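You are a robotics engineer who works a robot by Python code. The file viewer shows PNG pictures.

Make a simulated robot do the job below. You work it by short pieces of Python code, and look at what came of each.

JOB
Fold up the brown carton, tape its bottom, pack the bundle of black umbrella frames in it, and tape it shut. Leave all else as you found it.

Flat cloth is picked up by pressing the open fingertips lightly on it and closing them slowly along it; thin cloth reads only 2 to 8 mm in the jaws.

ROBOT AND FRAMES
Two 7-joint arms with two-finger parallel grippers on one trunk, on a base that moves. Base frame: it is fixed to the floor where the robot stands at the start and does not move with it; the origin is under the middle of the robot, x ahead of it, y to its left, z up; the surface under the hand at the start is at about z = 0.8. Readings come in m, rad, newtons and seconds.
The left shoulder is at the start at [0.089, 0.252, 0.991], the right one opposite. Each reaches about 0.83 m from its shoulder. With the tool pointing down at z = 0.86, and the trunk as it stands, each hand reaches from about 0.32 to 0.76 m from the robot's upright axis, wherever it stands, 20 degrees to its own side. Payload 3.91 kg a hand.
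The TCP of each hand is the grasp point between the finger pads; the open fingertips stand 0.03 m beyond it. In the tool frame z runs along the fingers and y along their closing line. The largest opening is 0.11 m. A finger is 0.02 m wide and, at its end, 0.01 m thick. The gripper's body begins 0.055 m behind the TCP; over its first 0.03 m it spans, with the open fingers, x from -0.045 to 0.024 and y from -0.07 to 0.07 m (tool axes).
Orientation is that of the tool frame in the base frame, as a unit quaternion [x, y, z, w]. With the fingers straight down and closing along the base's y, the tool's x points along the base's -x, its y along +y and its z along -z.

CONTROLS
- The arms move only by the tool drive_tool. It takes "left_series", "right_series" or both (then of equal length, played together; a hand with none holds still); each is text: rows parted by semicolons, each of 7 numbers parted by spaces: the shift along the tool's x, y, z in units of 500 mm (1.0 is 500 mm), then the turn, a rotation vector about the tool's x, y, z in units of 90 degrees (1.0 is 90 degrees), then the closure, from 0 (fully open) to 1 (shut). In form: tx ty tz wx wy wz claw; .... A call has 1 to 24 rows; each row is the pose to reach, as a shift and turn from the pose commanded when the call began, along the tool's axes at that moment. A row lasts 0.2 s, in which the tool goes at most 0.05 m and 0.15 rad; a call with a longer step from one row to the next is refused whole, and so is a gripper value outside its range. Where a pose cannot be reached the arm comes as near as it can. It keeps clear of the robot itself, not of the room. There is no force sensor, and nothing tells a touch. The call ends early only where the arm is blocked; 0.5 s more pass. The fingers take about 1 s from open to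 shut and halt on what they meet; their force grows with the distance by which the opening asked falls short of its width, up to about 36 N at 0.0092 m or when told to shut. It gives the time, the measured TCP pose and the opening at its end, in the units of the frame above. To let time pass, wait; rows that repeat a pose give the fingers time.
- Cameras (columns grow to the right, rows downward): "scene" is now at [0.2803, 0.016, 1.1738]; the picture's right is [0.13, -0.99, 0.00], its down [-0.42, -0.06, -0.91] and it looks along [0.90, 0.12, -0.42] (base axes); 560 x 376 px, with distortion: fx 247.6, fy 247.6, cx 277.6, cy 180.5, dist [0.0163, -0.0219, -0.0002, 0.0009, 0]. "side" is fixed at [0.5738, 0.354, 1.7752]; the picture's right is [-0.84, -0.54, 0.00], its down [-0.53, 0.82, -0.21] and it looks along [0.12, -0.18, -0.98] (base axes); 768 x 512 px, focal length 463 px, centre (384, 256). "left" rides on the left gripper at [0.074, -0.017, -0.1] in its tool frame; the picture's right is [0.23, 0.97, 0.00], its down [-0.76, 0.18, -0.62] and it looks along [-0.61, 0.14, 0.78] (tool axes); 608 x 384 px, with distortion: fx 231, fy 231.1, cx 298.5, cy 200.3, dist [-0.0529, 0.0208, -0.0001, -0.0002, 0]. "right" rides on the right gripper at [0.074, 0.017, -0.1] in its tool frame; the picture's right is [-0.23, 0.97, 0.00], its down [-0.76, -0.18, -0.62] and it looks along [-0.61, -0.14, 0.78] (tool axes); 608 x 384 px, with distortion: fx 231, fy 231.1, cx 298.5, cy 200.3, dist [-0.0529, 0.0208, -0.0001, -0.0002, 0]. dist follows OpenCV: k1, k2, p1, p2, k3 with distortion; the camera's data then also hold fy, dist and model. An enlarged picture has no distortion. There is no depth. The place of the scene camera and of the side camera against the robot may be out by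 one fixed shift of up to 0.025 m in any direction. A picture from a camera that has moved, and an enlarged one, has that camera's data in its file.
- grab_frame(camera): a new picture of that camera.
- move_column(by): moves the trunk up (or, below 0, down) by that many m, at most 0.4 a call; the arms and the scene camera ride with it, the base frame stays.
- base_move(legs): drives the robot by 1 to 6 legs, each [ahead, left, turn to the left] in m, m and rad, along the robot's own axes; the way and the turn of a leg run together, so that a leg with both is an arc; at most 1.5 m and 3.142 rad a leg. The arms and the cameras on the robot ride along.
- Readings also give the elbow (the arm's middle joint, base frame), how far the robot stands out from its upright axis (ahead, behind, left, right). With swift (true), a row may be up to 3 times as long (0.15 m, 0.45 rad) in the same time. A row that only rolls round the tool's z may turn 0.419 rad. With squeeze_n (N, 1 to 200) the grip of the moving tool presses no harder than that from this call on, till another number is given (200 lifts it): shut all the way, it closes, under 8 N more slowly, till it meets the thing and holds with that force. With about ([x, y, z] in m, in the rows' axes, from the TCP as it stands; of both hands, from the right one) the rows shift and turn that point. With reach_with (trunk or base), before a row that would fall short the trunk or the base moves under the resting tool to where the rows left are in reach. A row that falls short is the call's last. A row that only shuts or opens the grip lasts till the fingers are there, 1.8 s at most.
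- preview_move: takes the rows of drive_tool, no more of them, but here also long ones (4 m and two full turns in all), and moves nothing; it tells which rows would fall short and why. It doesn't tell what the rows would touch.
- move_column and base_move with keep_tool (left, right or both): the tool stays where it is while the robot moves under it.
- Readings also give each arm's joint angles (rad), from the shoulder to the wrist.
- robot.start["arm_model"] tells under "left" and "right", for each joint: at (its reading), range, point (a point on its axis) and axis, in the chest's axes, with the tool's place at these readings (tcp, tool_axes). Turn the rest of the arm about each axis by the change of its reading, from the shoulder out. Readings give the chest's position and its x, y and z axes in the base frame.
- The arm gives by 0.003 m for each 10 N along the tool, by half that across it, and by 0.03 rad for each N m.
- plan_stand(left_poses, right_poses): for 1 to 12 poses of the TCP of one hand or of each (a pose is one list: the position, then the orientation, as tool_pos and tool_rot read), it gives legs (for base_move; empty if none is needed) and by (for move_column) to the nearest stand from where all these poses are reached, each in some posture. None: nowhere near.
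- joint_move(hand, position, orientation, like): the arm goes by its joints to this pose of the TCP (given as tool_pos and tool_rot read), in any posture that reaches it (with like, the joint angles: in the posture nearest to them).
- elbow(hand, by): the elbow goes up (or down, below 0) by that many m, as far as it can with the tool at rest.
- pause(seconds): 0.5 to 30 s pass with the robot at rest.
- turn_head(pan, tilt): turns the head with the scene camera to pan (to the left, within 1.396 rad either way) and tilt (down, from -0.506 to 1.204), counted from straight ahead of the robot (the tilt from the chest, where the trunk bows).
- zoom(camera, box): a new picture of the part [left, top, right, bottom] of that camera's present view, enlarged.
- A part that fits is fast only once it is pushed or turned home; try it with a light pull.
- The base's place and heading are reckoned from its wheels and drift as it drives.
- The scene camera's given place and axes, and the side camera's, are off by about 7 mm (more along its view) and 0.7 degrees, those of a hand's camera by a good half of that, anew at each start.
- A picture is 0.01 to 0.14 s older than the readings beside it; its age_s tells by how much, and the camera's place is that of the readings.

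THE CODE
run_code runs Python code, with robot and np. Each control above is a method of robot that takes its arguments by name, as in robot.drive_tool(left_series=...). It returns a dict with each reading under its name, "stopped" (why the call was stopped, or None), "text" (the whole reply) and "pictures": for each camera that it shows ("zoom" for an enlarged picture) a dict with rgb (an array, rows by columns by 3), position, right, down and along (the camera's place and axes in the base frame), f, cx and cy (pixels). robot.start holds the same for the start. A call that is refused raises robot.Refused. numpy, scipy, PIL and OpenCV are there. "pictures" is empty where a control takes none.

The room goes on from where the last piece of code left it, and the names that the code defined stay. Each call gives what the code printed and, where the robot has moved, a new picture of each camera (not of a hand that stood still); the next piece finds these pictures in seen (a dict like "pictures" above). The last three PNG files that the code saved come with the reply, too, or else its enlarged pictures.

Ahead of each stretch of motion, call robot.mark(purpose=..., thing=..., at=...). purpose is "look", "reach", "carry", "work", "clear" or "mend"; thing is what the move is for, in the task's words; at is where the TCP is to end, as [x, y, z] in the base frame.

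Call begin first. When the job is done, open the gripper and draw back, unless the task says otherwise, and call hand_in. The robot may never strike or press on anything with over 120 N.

Request:
begin()

```text
The code runs in /workdir/runs/start0.
time_s: 0.0
left_tool_pos: [0.4008, 0.2323, 0.9468]
left_tool_rot: [-0.002, 1.0, 0.0, 0.001]
left_gripper_width: 0.1105
left_joint angles: [2.161, 0.894, -1.007, 2.201, 1.881, -2.011, 1.37]
left_elbow: [0.3137, 0.4947, 0.9992]
right_tool_pos: [0.5306, -0.1342, 0.9346]
right_tool_rot: [0.0, 1.0, 0.0, 0.001]
right_gripper_width: 0.11
right_joint angles: [2.164, 0.475, -1.115, 1.667, 1.578, -2.011, 1.185]
right_elbow: [0.3978, -0.3818, 0.9972]
trunk travel left (down, up): [-0.25, 0.264]
robot x, y, heading: [0.001, -0.0007, -0.004]
stands out: [0.578, 0.321, 0.571, 0.456]
chest position: [0.0737, -0.0003, 1.003]
chest axes: [[0.8068, 0.0, -0.5908], [0.0, 1.0, 0.0], [0.5908, 0.0, 0.8068]]
head pan, tilt: [0.131, 0.438]
at 0 s; pictures: scene, right, left, side
```

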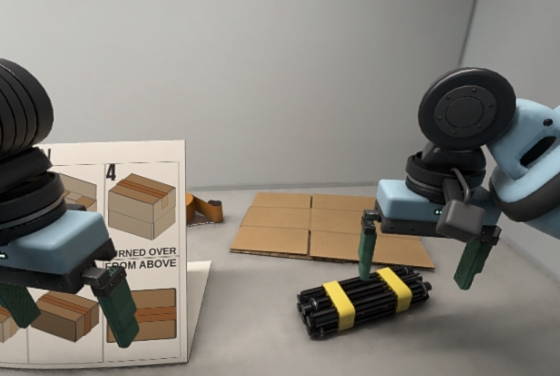

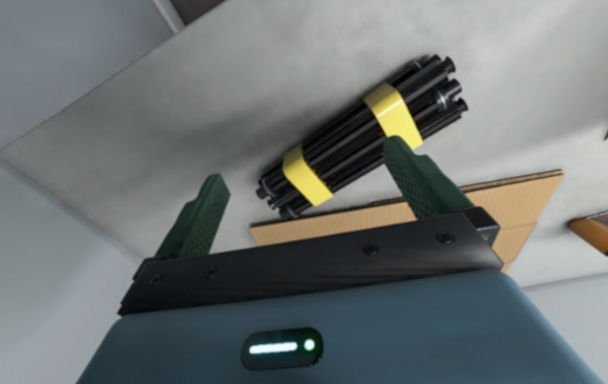

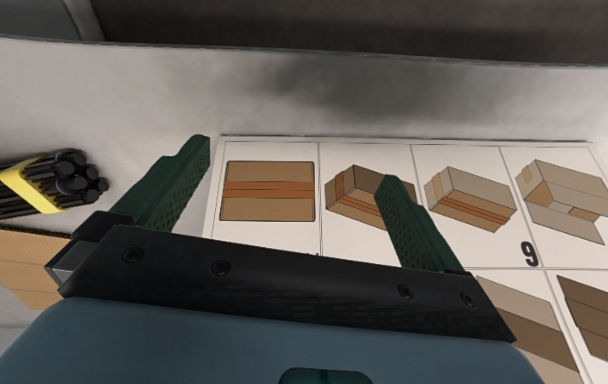

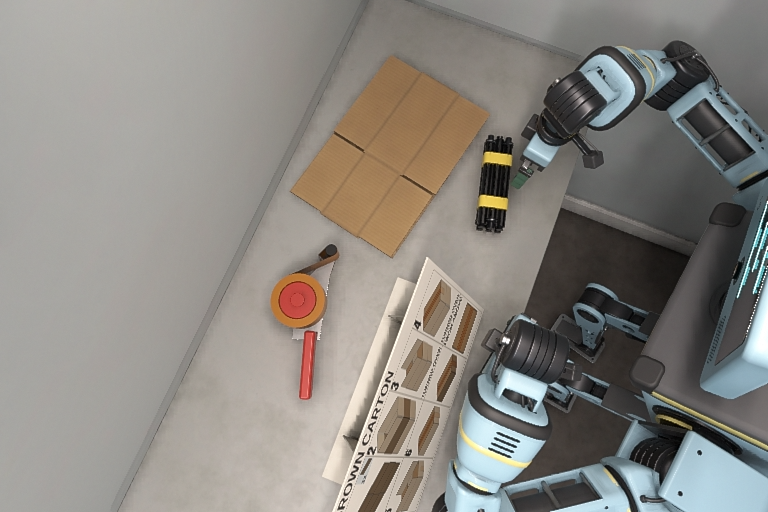

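```python
from PIL import Image
import json
def save(p,name):
    Image.fromarray(np.asarray(p['rgb']).astype(np.uint8)).save(name)
print(robot.start.keys())
print(json.dumps(robot.start['arm_model'],default=str))
for k,p in robot.start['pictures'].items():
    print(k,{a:b for a,b in p.items() if a!='rgb'})
r=robot.zoom(camera='side',box=[300,240,520,512]); save(r['pictures']['zoom'],'a.png')
r=robot.zoom(camera='side',box=[240,225,380,410]); save(r['pictures']['zoom'],'b.png')
r=robot.zoom(camera='side',box=[270,40,530,270]); save(r['pictures']['zoom'],'c.png')
print({a:b for a,b in r['pictures']['zoom'].items() if a!='rgb'})
```

```text
dict_keys(['stopped', 'text', 'time_s', 'left_tool_pos', 'left_tool_rot', 'left_gripper_width', 'left_joint angles', 'left_elbow', 'right_tool_pos', 'right_tool_rot', 'right_gripper_width', 'right_joint angles', 'right_elbow', 'trunk travel left (down, up)', 'robot x, y, heading', 'stands out', 'chest position', 'chest axes', 'head pan, tilt', 'pictures', 'arm_model'])
{"left": {"at": [2.16019, 0.89448, -1.00618, 2.20034, 1.88164, -2.0101, 1.36921], "range": [[-1.15192, 2.96706], [-0.40143, 2.56563], [-2.56563, 2.56563], [0.03491, 2.51327], [-2.86234, 2.86234], [-2.00713, 2.00713], [-3.00197, 3.00197]], "point": [[0.02, 0.182, 0.0], [0.02, 0.252, 0.0], [0.0719, 0.3299, 0.0347], [0.2007, 0.4957, 0.1401], [0.2075, 0.4181, 0.2072], [0.1857, 0.2329, 0.3013], [0.2182, 0.2329, 0.257]], "axis": [[0.0, -1.0, 0.0], [-0.5559, 0.0, 0.8312], [-0.5203, -0.7799, -0.348], [0.8165, -0.3349, -0.4703], [0.1042, 0.8866, -0.4506], [-0.7904, -0.2012, -0.5786], [-0.5907, -0.0001, 0.8069]], "slides": [false, false, false, false, false, false, false], "tcp": [0.2979, 0.2329, 0.148], "tool_axes": [[-0.8069, -0.001, -0.5907], [-0.0009, 1.0, -0.0005], [0.5907,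 0.0001, -0.8069]]}, "right": {"at": [2.16473, 0.47543, -1.11509, 1.66749, 1.57725, -2.0101, 1.1856], "range": [[-1.15192, 2.96706], [-0.40143, 2.56563], [-2.56563, 2.56563], [0.03491, 2.51327], [-2.86234, 2.86234], [-2.00713, 2.00713], [-3.00197, 3.00197]], "point": [[0.02, -0.182, 0.0], [0.02, -0.252, 0.0], [0.0936, -0.2977, 0.0497], [0.2681, -0.3804, 0.1834], [0.2926, -0.3093, 0.2535], [0.2973, -0.134, 0.3671], [0.3299, -0.134, 0.3227]], "axis": [[0.0, -1.0, 0.0], [0.5596, 0.0, -0.8288], [0.7369, -0.4577, 0.4975], [-0.6694, -0.3913, 0.6315], [0.0227, 0.8389, 0.5439], [0.7468, -0.3759, 0.5486], [0.5919, -0.0004, -0.806]], "slides": [false, false, false, false, false, false, false], "tcp": [0.4098, -0.1341, 0.2139], "tool_axes": [[-0.806, 0.0001, -0.5919], [0.0003, 1.0, -0.0003], [0.5919, -0.0004, -0.806]]}}
scene {'position': array([0.2803, 0.016 , 1.1738]), 'right': array([ 0.131 , -0.9914,  0.    ]), 'down': array([-0.4199, -0.0555, -0.9059]), 'along': array([ 0.8981,  0.1186, -0.4236]), 'f': 247.6, 'cx': 277.6, 'cy': 180.5, 'fy': 247.6, 'dist': array([ 0.0163, -0.0219, -0.0002,  0.0009,  0.    ]), 'model': 'radial', 'age_s': 0.032}
right {'position': array([ 0.4575, -0.1171,  1.0344]), 'right': array([ 0.2261,  0.9741, -0.0012]), 'down': array([ 0.7617, -0.1761,  0.6235]), 'along': array([ 0.6072, -0.1419, -0.7818]), 'f': 231.0, 'cx': 298.5, 'cy': 200.3, 'fy': 231.1, 'dist': array([-0.0529,  0.0208, -0.0001, -0.0002,  0.    ]), 'model': 'radial', 'age_s': 0.028}
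left {'position': array([0.3273, 0.2152, 1.0467]), 'right': array([-0.2277,  0.9737,  0.0018]), 'down': array([0.7624, 0.1772, 0.6223]), 'along': array([ 0.6056,  0.143 , -0.7827]), 'f': 231.0, 'cx': 298.5, 'cy': 200.3, 'fy': 231.1, 'dist': array([-0.0529,  0.0208, -0.0001, -0.0002,  0.    ]), 'model': 'radial', 'age_s': 0.038}
side {'position': array([0.5738, 0.354 , 1.7752]), 'right': array([-0.8399, -0.5427,  0.    ]), 'down': array([-0.5301,  0.8204, -0.2141]), 'along': array([ 0.1162, -0.1798, -0.9768]), 'f': 463.2, 'cx': 384.0, 'cy': 256.0, 'age_s': 0.101}
{'position': array([0.5738, 0.354 , 1.7752]), 'right': array([-0.8399, -0.5427,  0.    ]), 'down': array([-0.5301,  0.8204, -0.2141]), 'along': array([ 0.1162, -0.1798, -0.9768]), 'f': 1031.2, 'cx': 348.4, 'cy': 480.8, 'age_s': 0.101}
at 0 s; pictures: a.png, b.png, c.png
```

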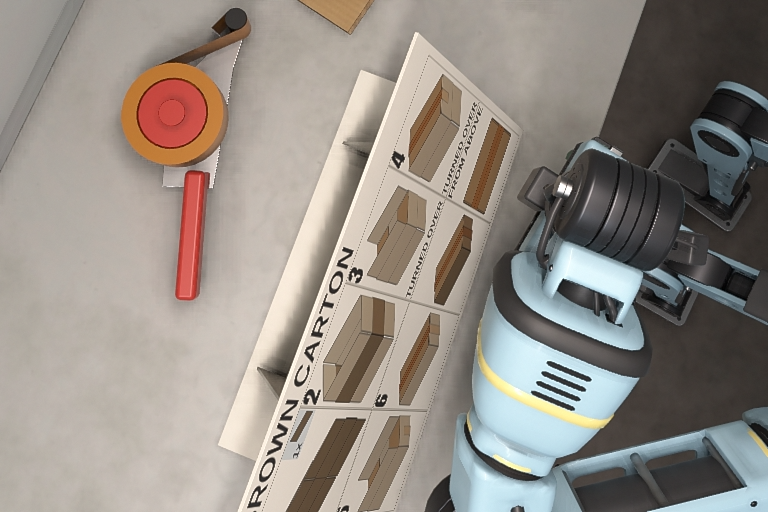

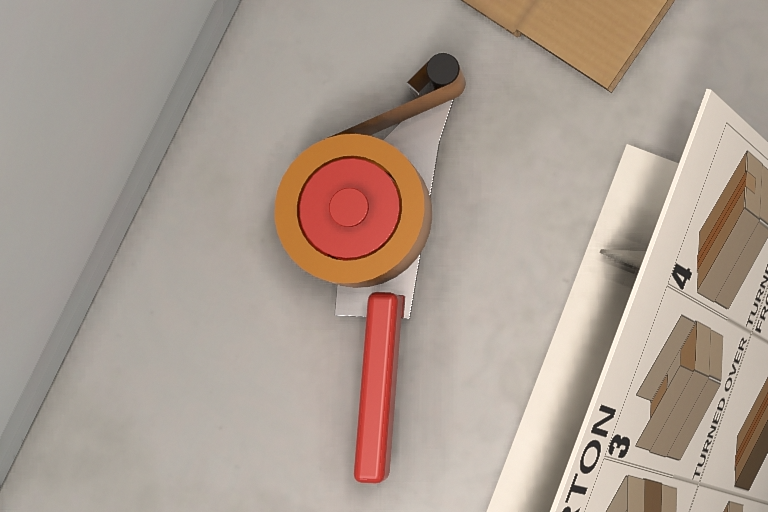

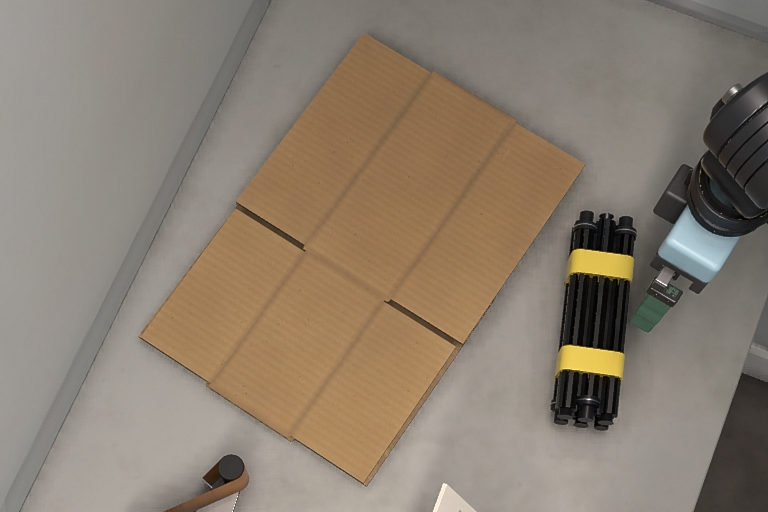

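```python
r=robot.zoom(camera='scene',box=[0,130,220,376]); save(r['pictures']['zoom'],'a.png')
r=robot.zoom(camera='left',box=[200,110,608,384]); save(r['pictures']['zoom'],'b.png')
r=robot.zoom(camera='scene',box=[170,170,450,356]); save(r['pictures']['zoom'],'c.png')
```

```text
at 0 s; pictures: a.png, b.png, c.png
```

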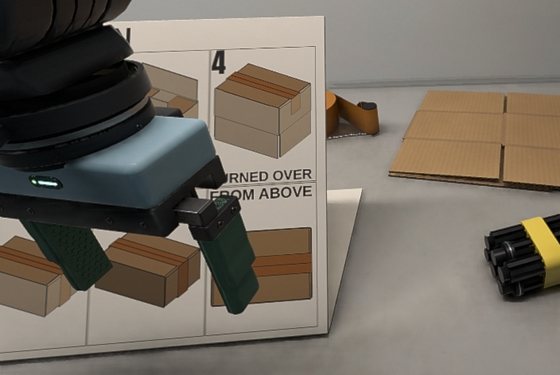

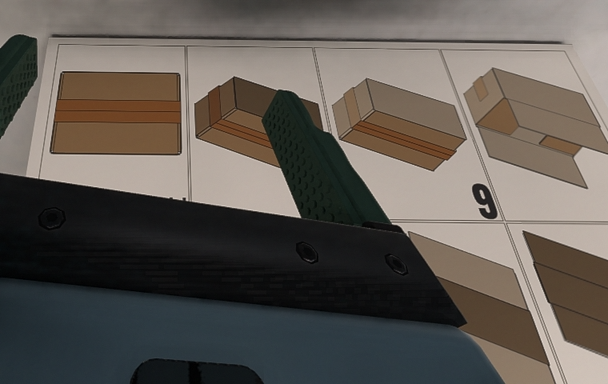

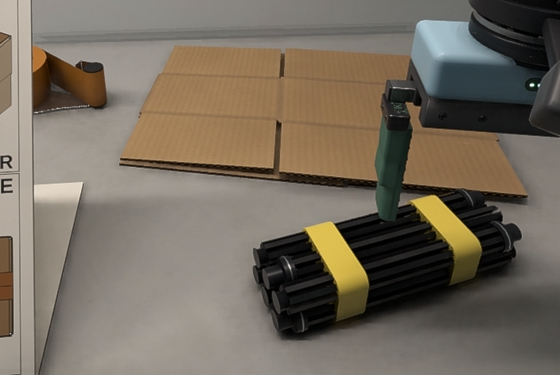

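```python
import cv2
from scipy.spatial.transform import Rotation as Rot
def ray(p,u,v):
    f=p['f'];fy=p.get('fy',f)
    if 'dist' in p and p['dist'] is not None:
        K=np.array([[f,0,p['cx']],[0,fy,p['cy']],[0,0,1.]])
        xy=cv2.undistortPoints(np.array([[[u,v]]],float),K,np.array(p['dist'],float))[0,0]
    else: xy=[(u-p['cx'])/f,(v-p['cy'])/fy]
    d=np.array(p['along'])+xy[0]*np.array(p['right'])+xy[1]*np.array(p['down'])
    return np.array(p['position'],float),d/np.linalg.norm(d)
def onz(p,u,v,z):
    o,d=ray(p,u,v); return o+d*(z-o[2])/d[2]
def onplane(p,u,v,q,n):
    o,d=ray(p,u,v); return o+d*(np.dot(np.array(q)-o,n)/np.dot(d,n))
def tri(*obs):
    A=np.zeros((3,3));b=np.zeros(3);R=[]
    for p,u,v in obs:
        o,d=ray(p,u,v);M=np.eye(3)-np.outer(d,d);A+=M;b+=M@o;R.append((o,M))
    x=np.linalg.solve(A,b)
    return x,[round(float(np.linalg.norm(M@(x-o))),4) for o,M in R]
def proj(p,X):
    X=np.atleast_2d(np.array(X,float))-np.array(p['position'])
    c=np.stack([X@p['right'],X@p['down'],X@p['along']],1)
    x=c[:,0]/c[:,2];y=c[:,1]/c[:,2]
    if 'dist' in p and p['dist'] is not None:
        k1,k2,p1,p2,k3=p['dist'];r2=x*x+y*y;s=1+k1*r2+k2*r2*r2+k3*r2**3
        x,y=x*s+2*p1*x*y+p2*(r2+2*x*x),y*s+p1*(r2+2*y*y)+2*p2*x*y
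    return np.stack([p['cx']+p['f']*x,p['cy']+p.get('fy',p['f'])*y],1)
def Z(cam,box,name=None):
    p=robot.zoom(camera=cam,box=[int(b) for b in box])['pictures']['zoom']
    if name: save(p,name)
    return p
np.set_printoptions(precision=4,suppress=True)
S0=robot.start['pictures']
zc=Z('side',[270,40,530,270]); zs=Z('scene',[170,170,450,356])
for nm,a,b in [('far-left',(140,336),(174,46)),('near-left',(367,485),(120,162)),('near-right',(584,163),(528,197)),('slotnear',(461,344),(276,173)),('slotnear-in',(387,300),(278,121)),('slotfar',(237,205),(283,49)),('slotfar-in',(305,248),(283,78))]:
    print(nm,tri((zc,*a),(zs,*b)))
zd=Z('side',[300,240,520,512])
print('card top right',tri((zd,416,33),(S0['scene'],186,140)))
print('card bottom right',tri((zd,520,133),(S0['scene'],187,362)))
print('card base right back',tri((zd,361,71),(S0['scene'],210,261)))
```

```text
far-left (array([0.9379, 0.1665, 0.8192]), [0.0004, 0.0004])
near-left (array([0.6715, 0.1703, 0.8197]), [0.002, 0.002])
near-right (array([ 0.6648, -0.2267,  0.8291]), [0.0021, 0.0021])
slotnear (array([0.6687, 0.006 , 0.8276]), [0.0004, 0.0004])
slotnear-in (array([0.7533, 0.0062, 0.8288]), [0.0012, 0.0012])
slotfar (array([0.9337, 0.0016, 0.8274]), [0.0012, 0.0012])
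slotfar-in (array([0.8516, 0.002 , 0.8267]), [0.0023, 0.0023])
card top right (array([0.6007, 0.1902, 1.077 ]), [0.0016, 0.0016])
card bottom right (array([0.4565, 0.1627, 0.8166]), [0.0026, 0.0026])
card base right back (array([0.6388, 0.2004, 0.8186]), [0.0011, 0.0011])
at 0 s; pictures: 008_zoom.png, 009_zoom.png, 010_zoom.png
```

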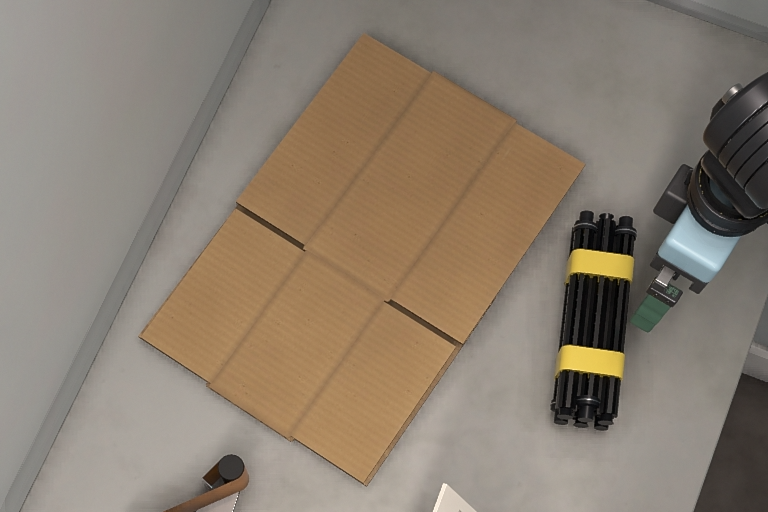

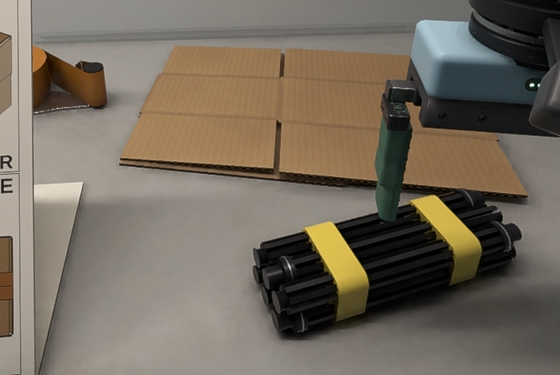

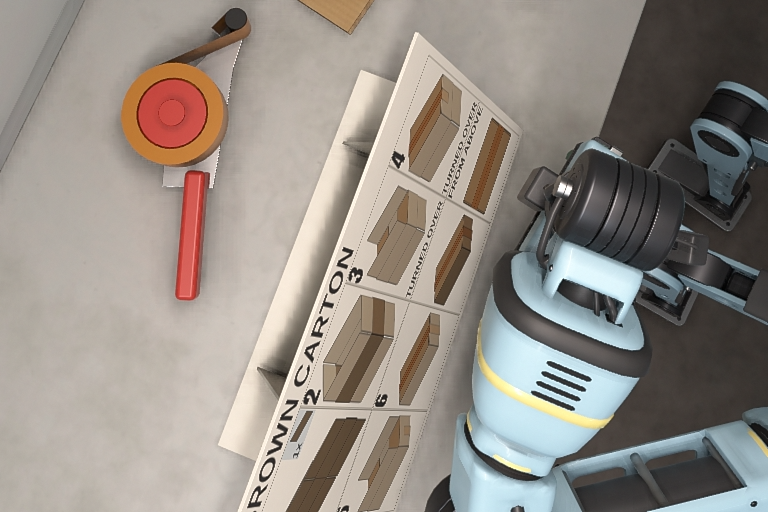

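```python
TR=np.array([0.6007,0.1902,1.077]);BR=np.array([0.4565,0.1627,0.8166])
TL=onz(zd,240,508,1.077);print(TL)
eu=(TR-TL)/np.linalg.norm(TR-TL);ev=BR-TR;print(ev@eu);ev=ev-(ev@eu)*eu;H=np.linalg.norm(ev);ev/=H;print(eu,ev,H)
def rect(pics,O,eu,ev,W,H,res):
    us,vs=np.meshgrid(np.arange(0,W,res),np.arange(0,H,res))
    X=O+us.reshape(-1,1)*eu+vs.reshape(-1,1)*ev
    out=np.zeros(us.shape+(3,),np.uint8)
    for p in pics:
        uv=proj(p,X).reshape(us.shape+(2,)).astype(np.float32)
        im=np.asarray(p['rgb']).astype(np.uint8)
        m=(uv[...,0]>1)&(uv[...,0]<im.shape[1]-2)&(uv[...,1]>1)&(uv[...,1]<im.shape[0]-2)
        o=cv2.remap(im,uv[...,0],uv[...,1],cv2.INTER_CUBIC);out[m]=o[m]
    return out
pics=[Z('side',b) for b in ([370,250,498,335],[355,310,483,395],[340,370,468,455],[320,427,448,512])]
im=rect(pics,TR-0.5*eu,eu,ev,0.51,0.31,0.0004)
Image.fromarray(im).save('a.png')
```

```text
[0.521  0.5639 1.077 ]
-0.0031737343886859876
[ 0.2085 -0.978   0.    ] [-0.4802 -0.1024 -0.8712] 0.29891132031094114
at 0 s; pictures: a.png
```

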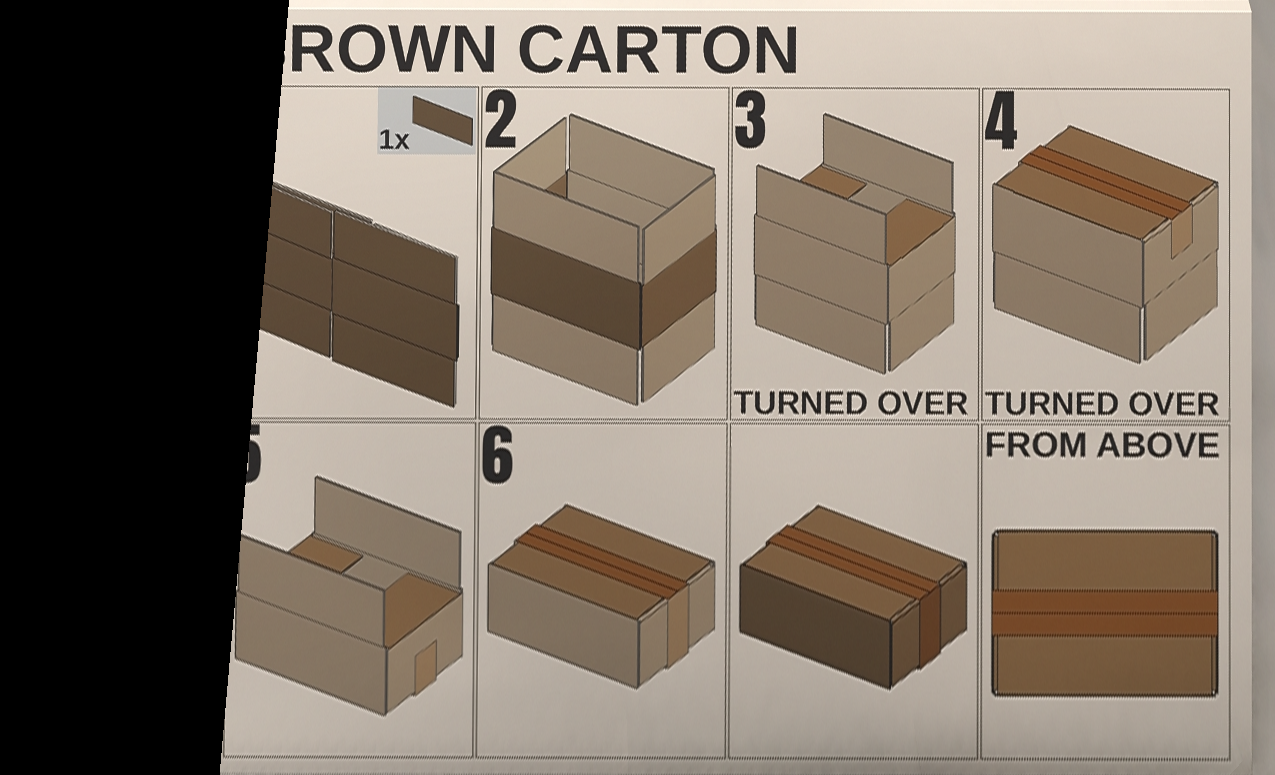

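```python
d1=Z('side',[262,232,382,312],'a.png')
d2=Z('scene',[170,180,245,230],'b.png')
d3=Z('right',[540,195,608,265],'c.png')
```

```text
at 0 s; pictures: a.png, b.png, c.png
```

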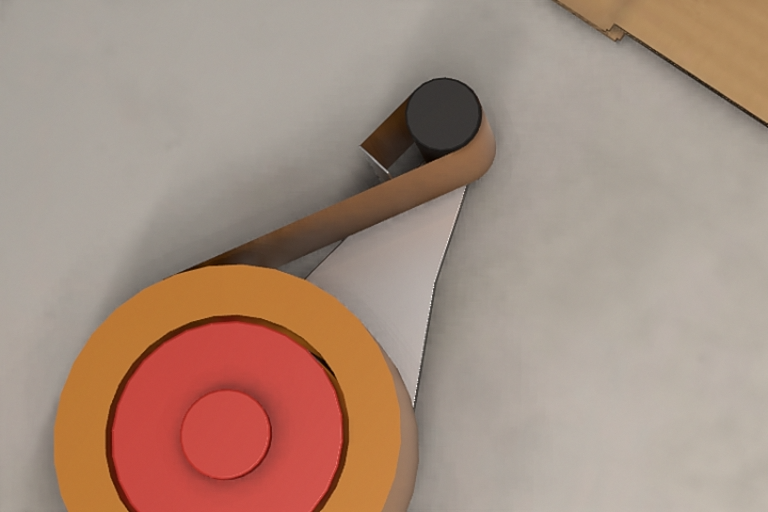

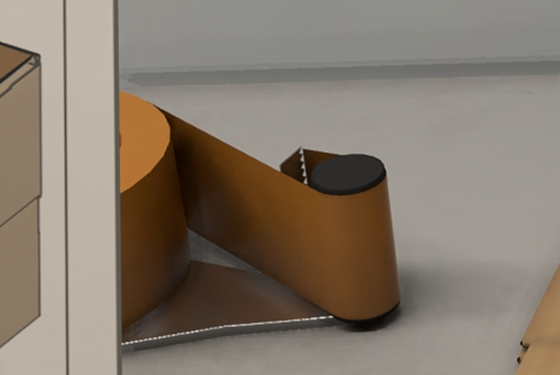

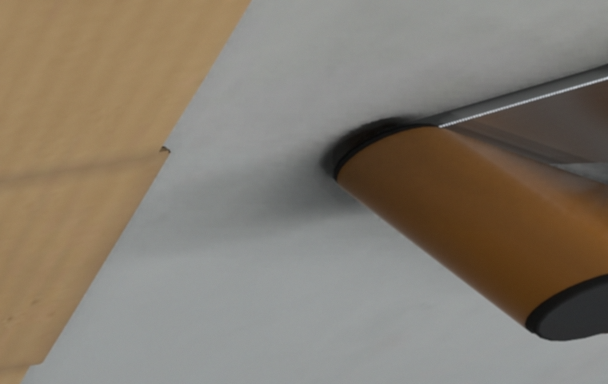

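```python
def topmap(pics,z,x0,x1,y0,y1,res,name,grid=0.1):
    im=rect(pics,np.array([x1,y1,z]),np.array([0,-1.,0]),np.array([-1.,0,0]),y1-y0,x1-x0,res).copy()
    ov=im.copy()
    for x in np.arange(np.ceil(x0/grid)*grid,x1+1e-9,grid):
        v=int(round((x1-x)/res));cv2.line(ov,(0,v),(im.shape[1],v),(0,255,255),1);cv2.putText(im,'%.2f'%x,(2,v-2),0,0.45,(255,255,0),1);cv2.putText(ov,'%.2f'%x,(2,v-2),0,0.45,(255,255,0),1)
    for y in np.arange(np.ceil(y0/grid)*grid,y1+1e-9,grid):
        u=int(round((y1-y)/res));cv2.line(ov,(u,0),(u,im.shape[0]),(0,255,255),1);cv2.putText(im,'%.2f'%y,(u+2,12),0,0.45,(255,255,0),1);cv2.putText(ov,'%.2f'%y,(u+2,12),0,0.45,(255,255,0),1)
    im=cv2.addWeighted(im,0.7,ov,0.3,0)
    Image.fromarray(im).save(name);return im
topmap([S0['side']],0.815,0.0,1.2,-0.7,0.9,0.0014,'a.png')
d4=Z('side',[230,235,380,405])
topmap([d4],0.845,0.66,0.96,0.18,0.6,0.0004,'b.png',0.02)
print('roller top',tri((d1,443,114),(d2,348,173)))
print('blade top',tri((d1,361,146),(d2,302,148)))
print('roller top R',tri((d1,443,114),(d3,585,310)))
```

```text
roller top (array([0.7785, 0.2327, 0.8685]), [0.0014, 0.0014])
blade top (array([0.7947, 0.2549, 0.867 ]), [0.0016, 0.0016])
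roller top R (array([0.7817, 0.2318, 0.8465]), [0.0011, 0.0011])
at 0 s; pictures: a.png, b.png
```

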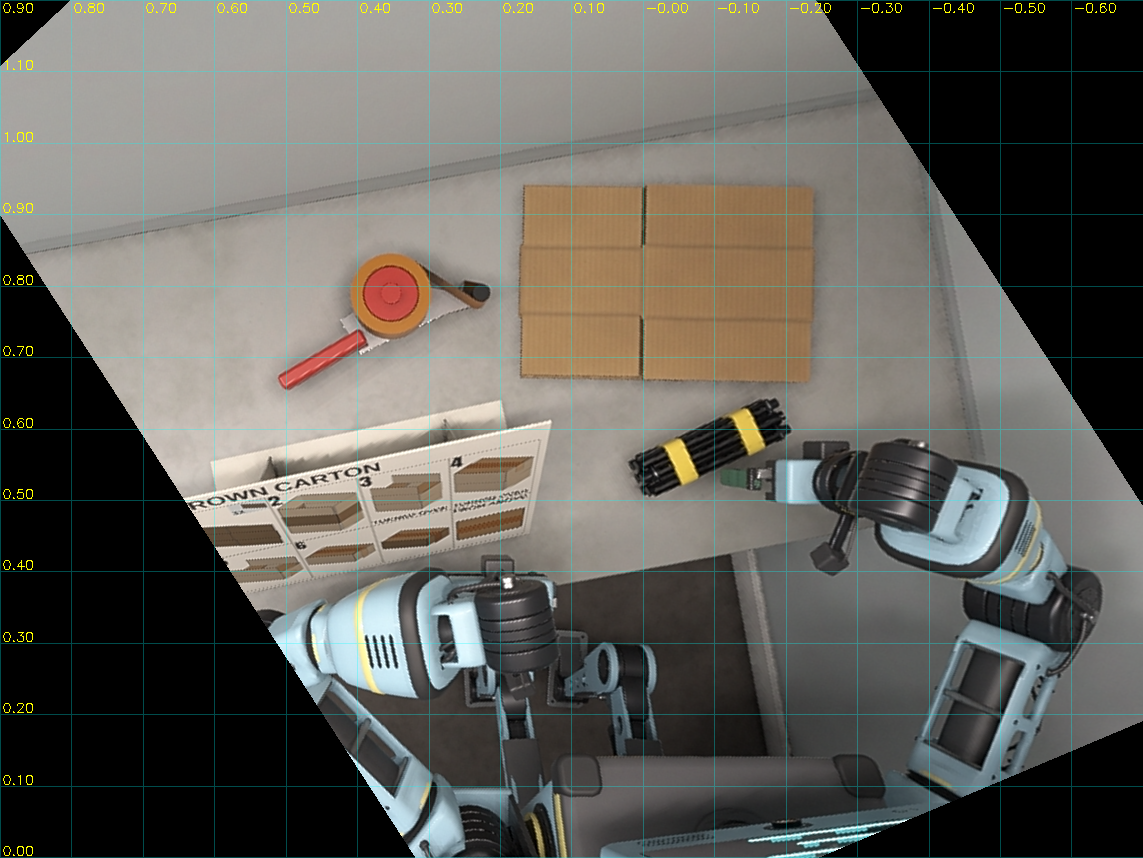

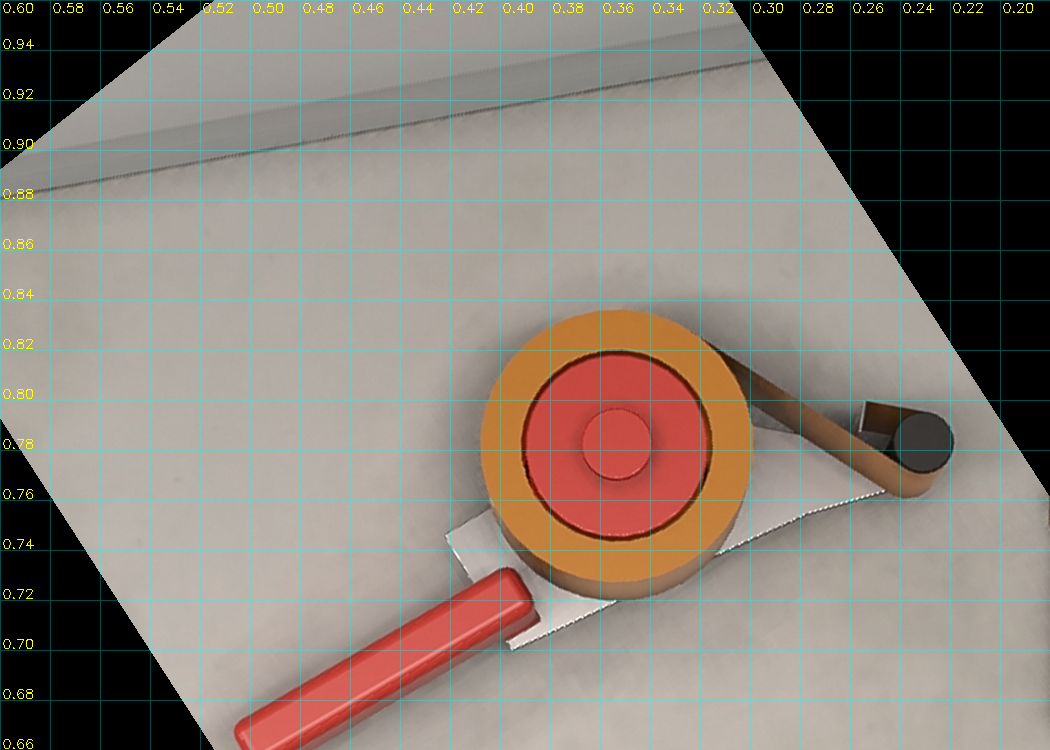

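```python
print(robot.start['text'][:1500])
e1=Z('scene',[335,225,425,285],'a.png')
e2=Z('scene',[220,220,330,280],'b.png')
e3=Z('right',[400,130,608,290],'c.png')
for h in ['left','right']:
    R=Rot.from_quat(robot.start[h+'_tool_rot']).as_matrix();p=np.array(robot.start[h+'_tool_pos'])
    for s in (1,-1):
        X=p+R@np.array([0,s*0.06,0.03]);print(h,s,X,proj(S0['scene'],X),proj(S0['side'],X),proj(S0[h],X))
```

```text
time_s: 0.0
left_tool_pos: [0.4008, 0.2323, 0.9468]
left_tool_rot: [-0.002, 1.0, 0.0, 0.001]
left_gripper_width: 0.1105
left_joint angles: [2.161, 0.894, -1.007, 2.201, 1.881, -2.011, 1.37]
left_elbow: [0.3137, 0.4947, 0.9992]
right_tool_pos: [0.5306, -0.1342, 0.9346]
right_tool_rot: [0.0, 1.0, 0.0, 0.001]
right_gripper_width: 0.11
right_joint angles: [2.164, 0.475, -1.115, 1.667, 1.578, -2.011, 1.185]
right_elbow: [0.3978, -0.3818, 0.9972]
trunk travel left (down, up): [-0.25, 0.264]
robot x, y, heading: [0.001, -0.0007, -0.004]
stands out: [0.578, 0.321, 0.571, 0.456]
chest position: [0.0737, -0.0003, 1.003]
chest axes: [[0.8068, 0.0, -0.5908], [0.0, 1.0, 0.0], [0.5908, 0.0, 0.8068]]
head pan, tilt: [0.131, 0.438]
left 1 [0.4006 0.2923 0.9168] [[ 29.0459 341.3895]] [[483.9263 381.6304]] [[383.3685 183.8298]]
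left -1 [0.4011 0.1723 0.9168] [[132.3685 361.7232]] [[516.6103 324.7194]] [[202.6593 147.8455]]
right 1 [ 0.5307 -0.0742  0.9046] [[370.2061 289.3137]] [[518.8941 184.6748]] [[394.0401 146.7521]]
right -1 [ 0.5307 -0.1942  0.9046] [[467.9673 299.0605]] [[547.7673 137.9965]] [[213.0761 183.2851]]
at 0 s; pictures: a.png, b.png, c.png
```

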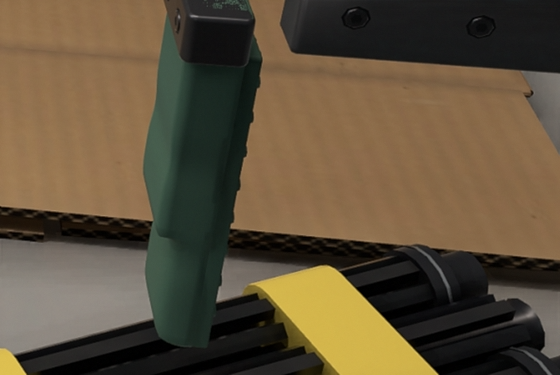

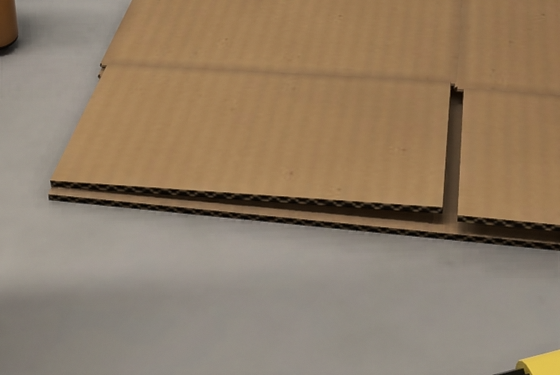

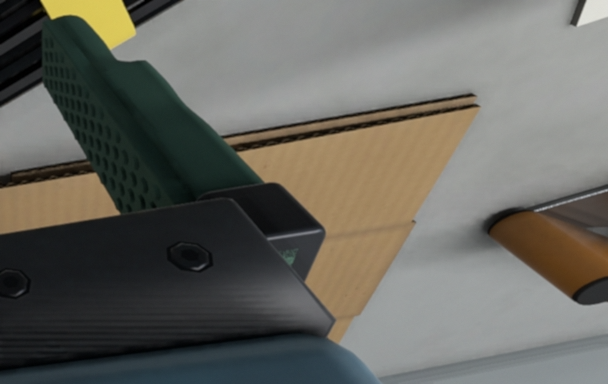

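```python
f1=Z('scene',[430,230,520,300],'a.png')
f2=Z('scene',[0,270,150,370],'b.png')
f3=Z('side',[480,135,570,205],'c.png')
```

```text
at 0 s; pictures: a.png, b.png, c.png
```

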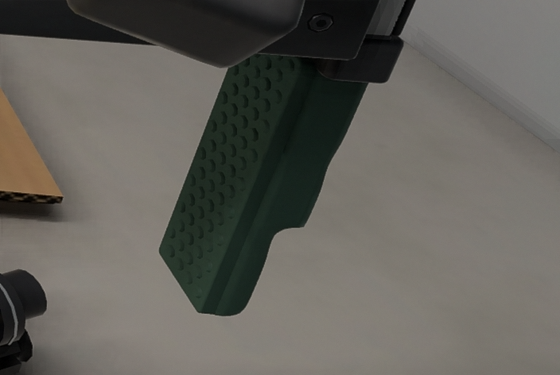

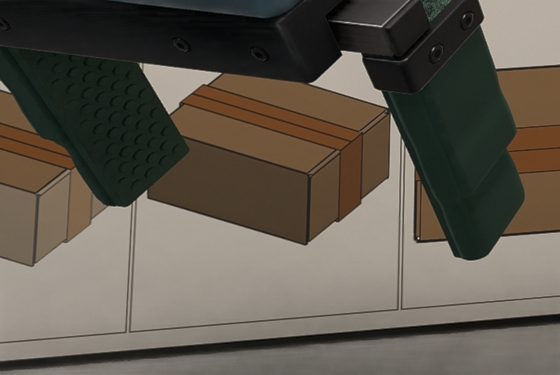

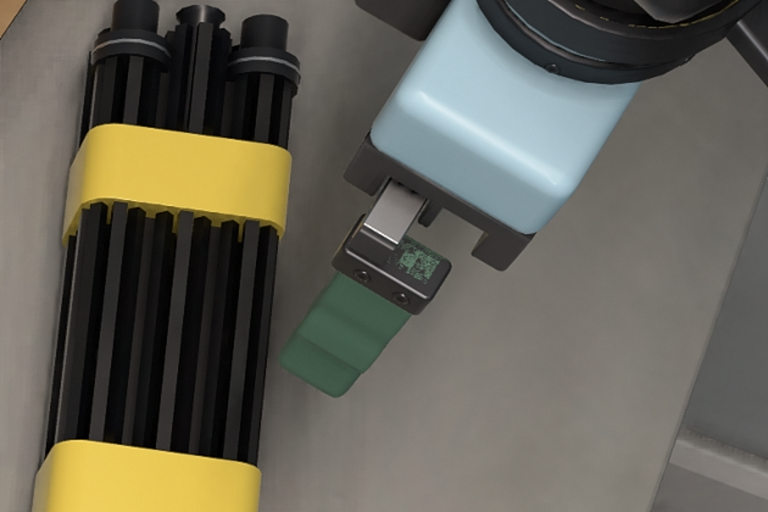

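```python
f4=Z('right',[180,100,380,260],'a.png')
f5=Z('left',[0,110,260,300],'b.png')
f6=Z('right',[330,30,530,190],'c.png')
```

```text
at 0 s; pictures: a.png, b.png, c.png
```

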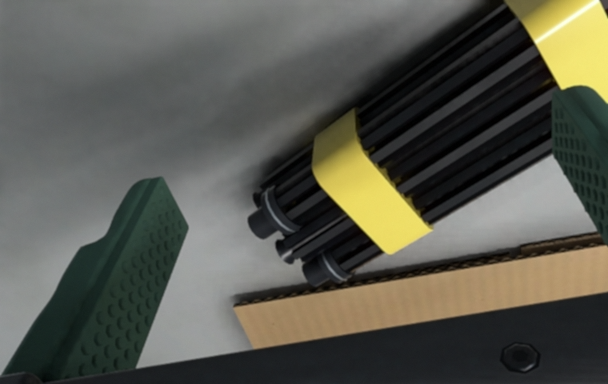

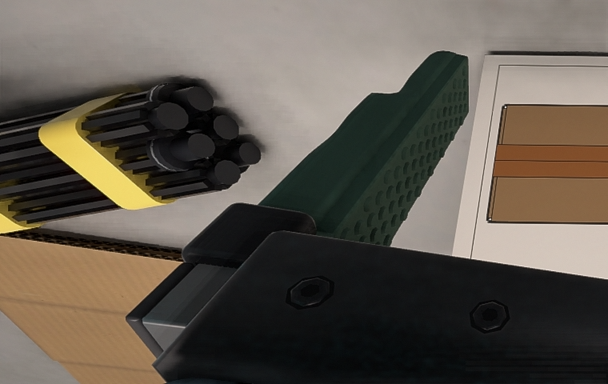

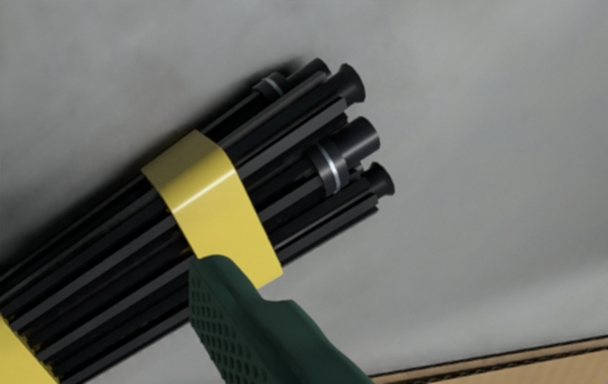

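```python
from scipy.optimize import least_squares
CAMS=['scene','side','left','right']
CAL={c:np.zeros(6) for c in CAMS}; SHIFT=np.zeros(3)
def corr(p,cam,cal=None,shift=None):
    cal=CAL[cam] if cal is None else cal; shift=SHIFT if shift is None else shift
    Rc=np.stack([p['right'],p['down'],p['along']],1).astype(float)
    Rc=Rot.from_matrix(Rc).as_matrix()
    q=dict(p);q['position']=np.array(p['position'])+Rc@cal[:3]+(shift if cam in('scene','side') else 0)
    R2=Rc@Rot.from_rotvec(cal[3:]).as_matrix();q['right'],q['down'],q['along']=R2.T
    q['raw']=p;q['cam']=cam
    return q
def toolT(r,h): return np.array(r[h+'_tool_pos']),Rot.from_quat(r[h+'_tool_rot']).as_matrix()
TL0=toolT(robot.start,'left');TR0=toolT(robot.start,'right')
# known: (cam,pic,uv,toolT,sx,y,z,sigma_m)
KN=[('scene',f1,(160,251),TR0,-1,-.055,.03),('scene',f1,(197,311),TR0,1,-.055,.03),
('right',f4,(163,177),TR0,1,-.055,.03),('right',f4,(188,227),TR0,-1,-.055,.03),
('right',f6,(192,259),TR0,1,.055,.03),('right',f6,(189,322),TR0,-1,.055,.03),
('left',f5,(467,57),TL0,1,-.055,.03),('left',f5,(468,112),TL0,-1,-.055,.03),
('scene',f2,(130,205),TL0,1,.055,.03),('scene',f2,(189,150),TL0,-1,.055,.03),
('side',f3,(310,381),TR0,0,.063,.029),('scene',e1,(206,346),TR0,1,.056,.03)]
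CP={'nl':[('side',zc,(367,485)),('scene',e2,(51,181)),('right',e3,(479,106))],
'nr':[('side',zc,(584,163)),('scene',f1,(62,196)),('right',f4,(234,307))],
'cardbr':[('side',zd,(520,133)),('scene',S0['scene'],(187,362)),('left',f5,(484,55))],
'notch':[('scene',e2,(101,66)),('right',e3,(415,221)),('side',zc,(292,440))],
'fl':[('side',zc,(140,336)),('scene',zs,(174,46))],
'cardtr':[('side',zd,(416,33)),('scene',S0['scene'],(186,140))],
'roller':[('side',d1,(443,114)),('scene',d2,(348,173))],
'slotn':[('side',zc,(387,300)),('scene',e2,(457,86))]}
def calibrate():
    global CAL,SHIFT,HW,PTS
    names=list(CP)
    x0=np.concatenate([np.zeros(28),np.concatenate([tri(*[(p,*uv) for c,p,uv in CP[n]])[0] for n in names])]);x0[27]=0.011
    def res(x):
        cal={c:x[6*i:6*i+6] for i,c in enumerate(CAMS)};sh=x[24:27];hw=x[27];out=[]
        for c in CAMS:
            s=1 if c in('scene','side') else .55
            out+=list(cal[c][:3]/(s*np.array([.004,.004,.006])))+list(cal[c][3:]/(s*.008))
        out+=list(sh/.012)+[(hw-.011)/.002]
        def e(c,p,uv,X,sig):
            o,d=ray(corr(p,c,cal[c],sh),*uv);v=X-o;return list(np.cross(d,v)/sig)
        for c,p,uv,(P,R),sx,y,z in KN: out+=e(c,p,uv,P+R@np.array([sx*hw,y,z]),.0012)
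        for i,n in enumerate(names):
            for c,p,uv in CP[n]: out+=e(c,p,uv,x[28+3*i:31+3*i],.001)
        return np.array(out)
    s=least_squares(res,x0,loss='soft_l1');x=s.x
    CAL={c:x[6*i:6*i+6] for i,c in enumerate(CAMS)};SHIFT=x[24:27];HW=x[27]
    PTS={n:x[28+3*i:31+3*i] for i,n in enumerate(names)}
    print('cost',s.cost,'max',np.abs(s.fun).max());print(CAL,SHIFT,HW);print(PTS)
calibrate()
```

```text
cost 10.777166599535581 max 2.379773869666155
{'scene': array([ 0.0018,  0.0033, -0.001 ,  0.0024, -0.008 , -0.0001]), 'side': array([-0.0009,  0.0004, -0.0034,  0.0013, -0.0019, -0.0147]), 'left': array([ 0.0006, -0.0011,  0.0001,  0.0004,  0.0008,  0.0004]), 'right': array([-0.0018, -0.0004, -0.0079,  0.0019,  0.0005, -0.0018])} [-0.0104 -0.0084 -0.0114] 0.009460150579370122
{'nl': array([0.6639, 0.1635, 0.8082]), 'nr': array([ 0.6639, -0.2386,  0.8102]), 'cardbr': array([0.446 , 0.1529, 0.803 ]), 'notch': array([0.7479, 0.1663, 0.8072]), 'fl': array([0.9324, 0.1628, 0.8036]), 'cardtr': array([0.5918, 0.1827, 1.0636]), 'roller': array([0.7702, 0.2276, 0.8539]), 'slotn': array([ 0.7492, -0.0021,  0.8112])}
at 0 s; pictures: none, as the robot has not moved
```

```python
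g1=Z('side',[510,170,768,512],'a.png')
g2=Z('side',[500,0,768,220],'b.png')
g3=Z('side',[400,290,768,512],'c.png')
SD=corr(S0['side'],'side')
print('front edge',onz(SD,575,170,.8),onz(SD,523,316,.8))
print('back edge',onz(SD,120,511,.8),onz(SD,368,2,.8))
print('right edge',onz(SD,410,1,.8),onz(SD,577,58,.8))
print('baseboard',onz(SD,562,208,0),onz(SD,688,254,0))
print(robot.preview_move(right_series='-0.4 0 0 0 0 0 0')['text'])
print(robot.plan_stand(left_poses=[[0.8,0.18,0.83,0,1,0,0]],right_poses=[[0.8,-0.25,0.83,0,1,0,0]])['text'])
```

```text
front edge [ 0.4356 -0.231   0.8   ] [0.3696 0.1147 0.8   ]
back edge [0.8231 0.862  0.8   ] [ 1.0643 -0.3356  0.8   ]
right edge [ 0.981  -0.3948  0.8   ] [ 0.5676 -0.4825  0.8   ]
baseboard [ 0.2949 -0.5373  0.    ] [-0.2071 -0.6457 -0.    ]
right hand would fall short: row 1 (row 1: the arm is stretched; short by 0.023 m and 0.0 rad; no clear posture reaches the last pose from here; it does with the base 0.1 m ahead and 0.0 to the left; it does with the tool turned by [0.367, -0.367, 0.0] rad about the base axes; with reach_with the robot looks for a place from which the rows are in reach)
legs: [[0.15, 0.0, 0.0]]
by: -0.1
at 0 s; pictures: scene, side, a.png, b.png, c.png
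```

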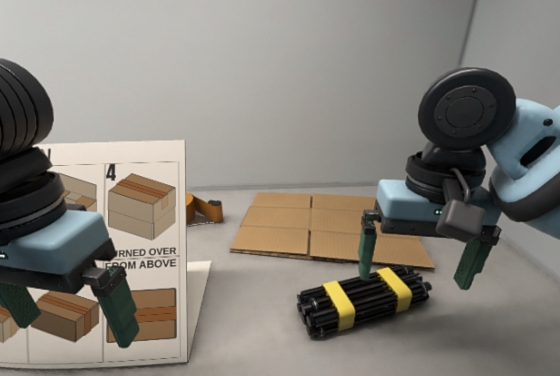

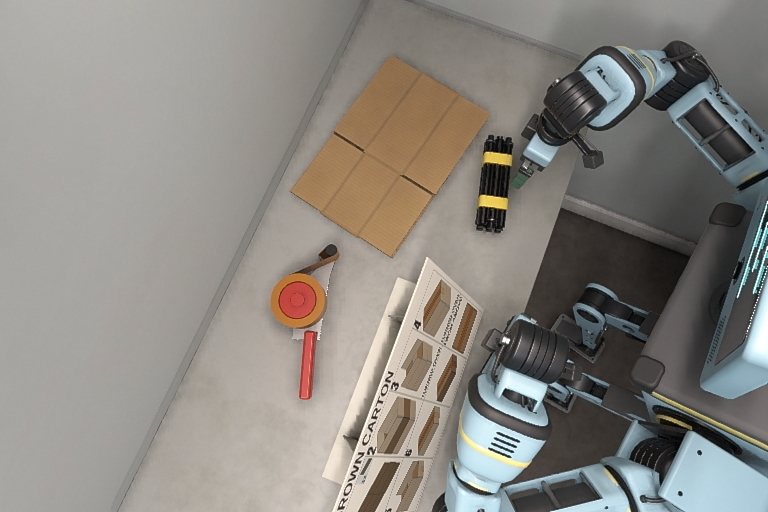

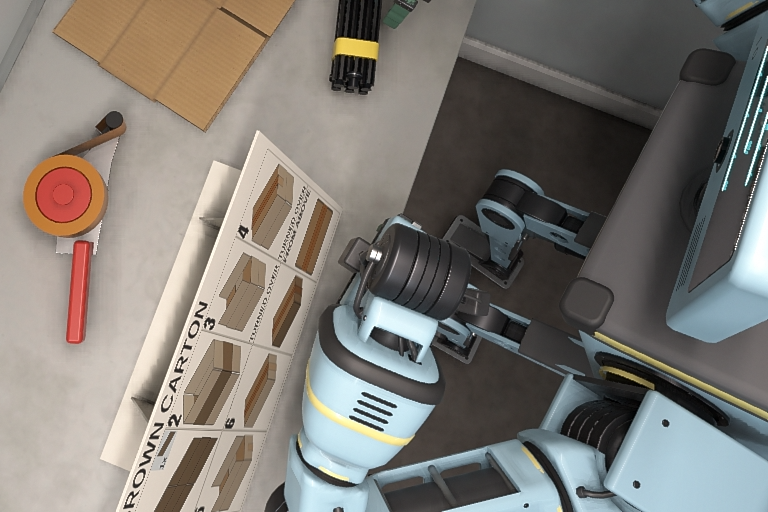

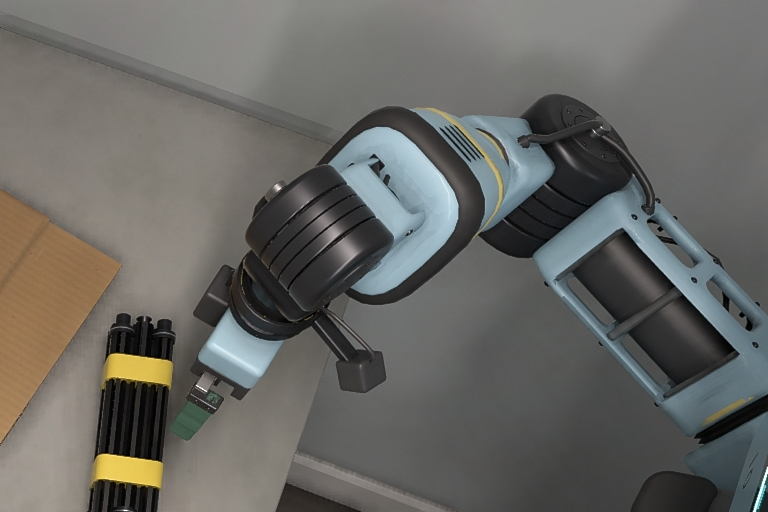

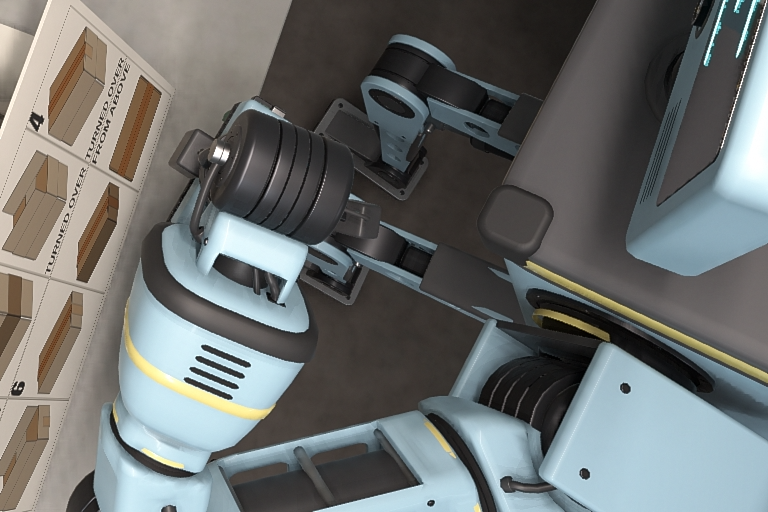

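```python
robot.mark(purpose='reach',thing='brown carton',at=[0.40,0.23,1.15])
r=robot.move_column(by=0.2);print(r['text'])
```

```text
time_s: 3.1
left_tool_pos: [0.4011, 0.2331, 1.146]
left_tool_rot: [-0.002, 1.0, 0.001, 0.0]
left_gripper_width: 0.1105
left_joint angles: [1.904, 0.852, -1.063, 2.054, 1.796, -2.009, 1.25]
left_elbow: [0.289, 0.4855, 1.1996]
right_tool_pos: [0.5307, -0.1338, 1.1322]
right_tool_rot: [0.0, 1.0, -0.001, 0.0]
right_gripper_width: 0.11
right_joint angles: [1.899, 0.41, -1.114, 1.477, 1.492, -2.009, 1.042]
right_elbow: [0.3639, -0.3638, 1.1944]
trunk travel left (down, up): [-0.45, 0.064]
robot x, y, heading: [0.0011, -0.0007, -0.004]
stands out: [0.581, 0.28, 0.56, 0.438]
chest position: [0.029, -0.0, 1.1988]
chest axes: [[0.9353, 0.0, -0.354], [0.0, 1.0, 0.0], [0.354, 0.0, 0.9353]]
head pan, tilt: [0.131, 0.438]
at 3 s; pictures: scene, right, left, side
```

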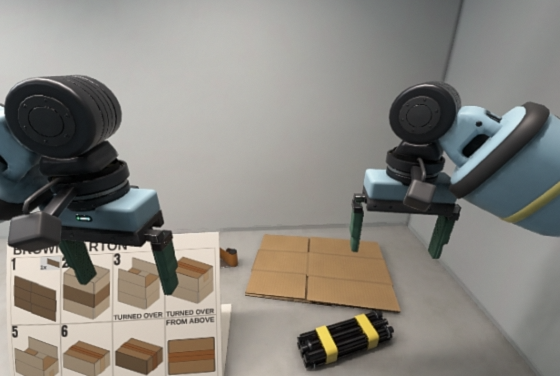

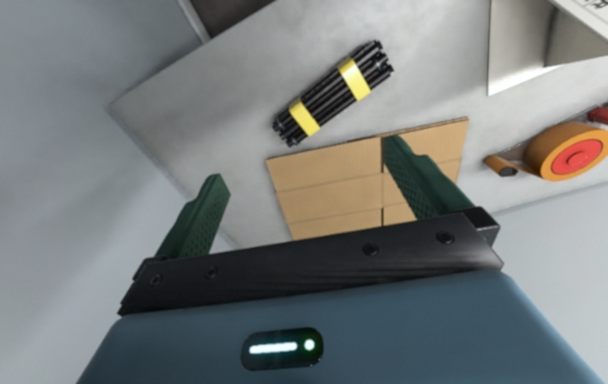

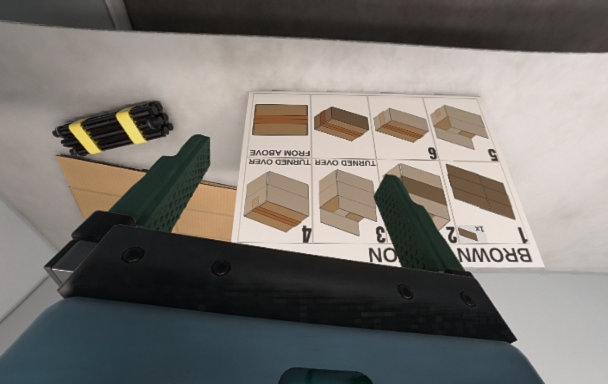

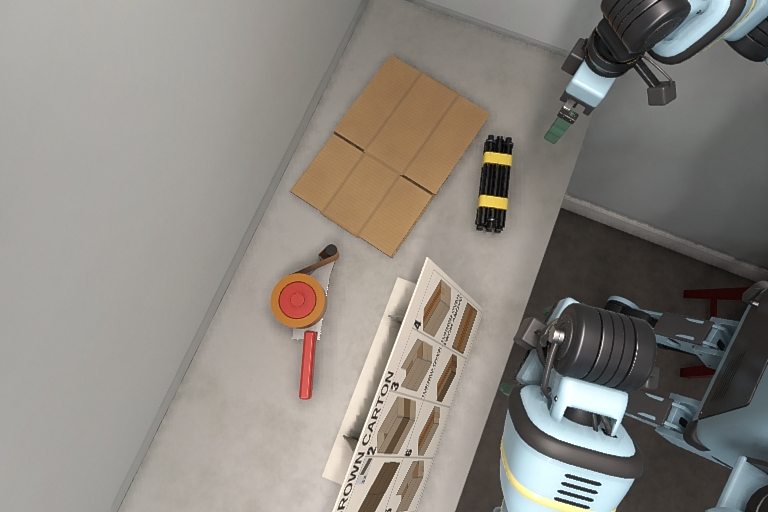

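```python
S1=dict(seen); r1=r
h1=Z('side',[570,240,768,440],'a.png')
h2=Z('scene',[210,220,420,376],'b.png')
h3=Z('right',[250,20,608,250],'c.png')
```

```text
at 3 s; pictures: a.png, b.png, c.png
```

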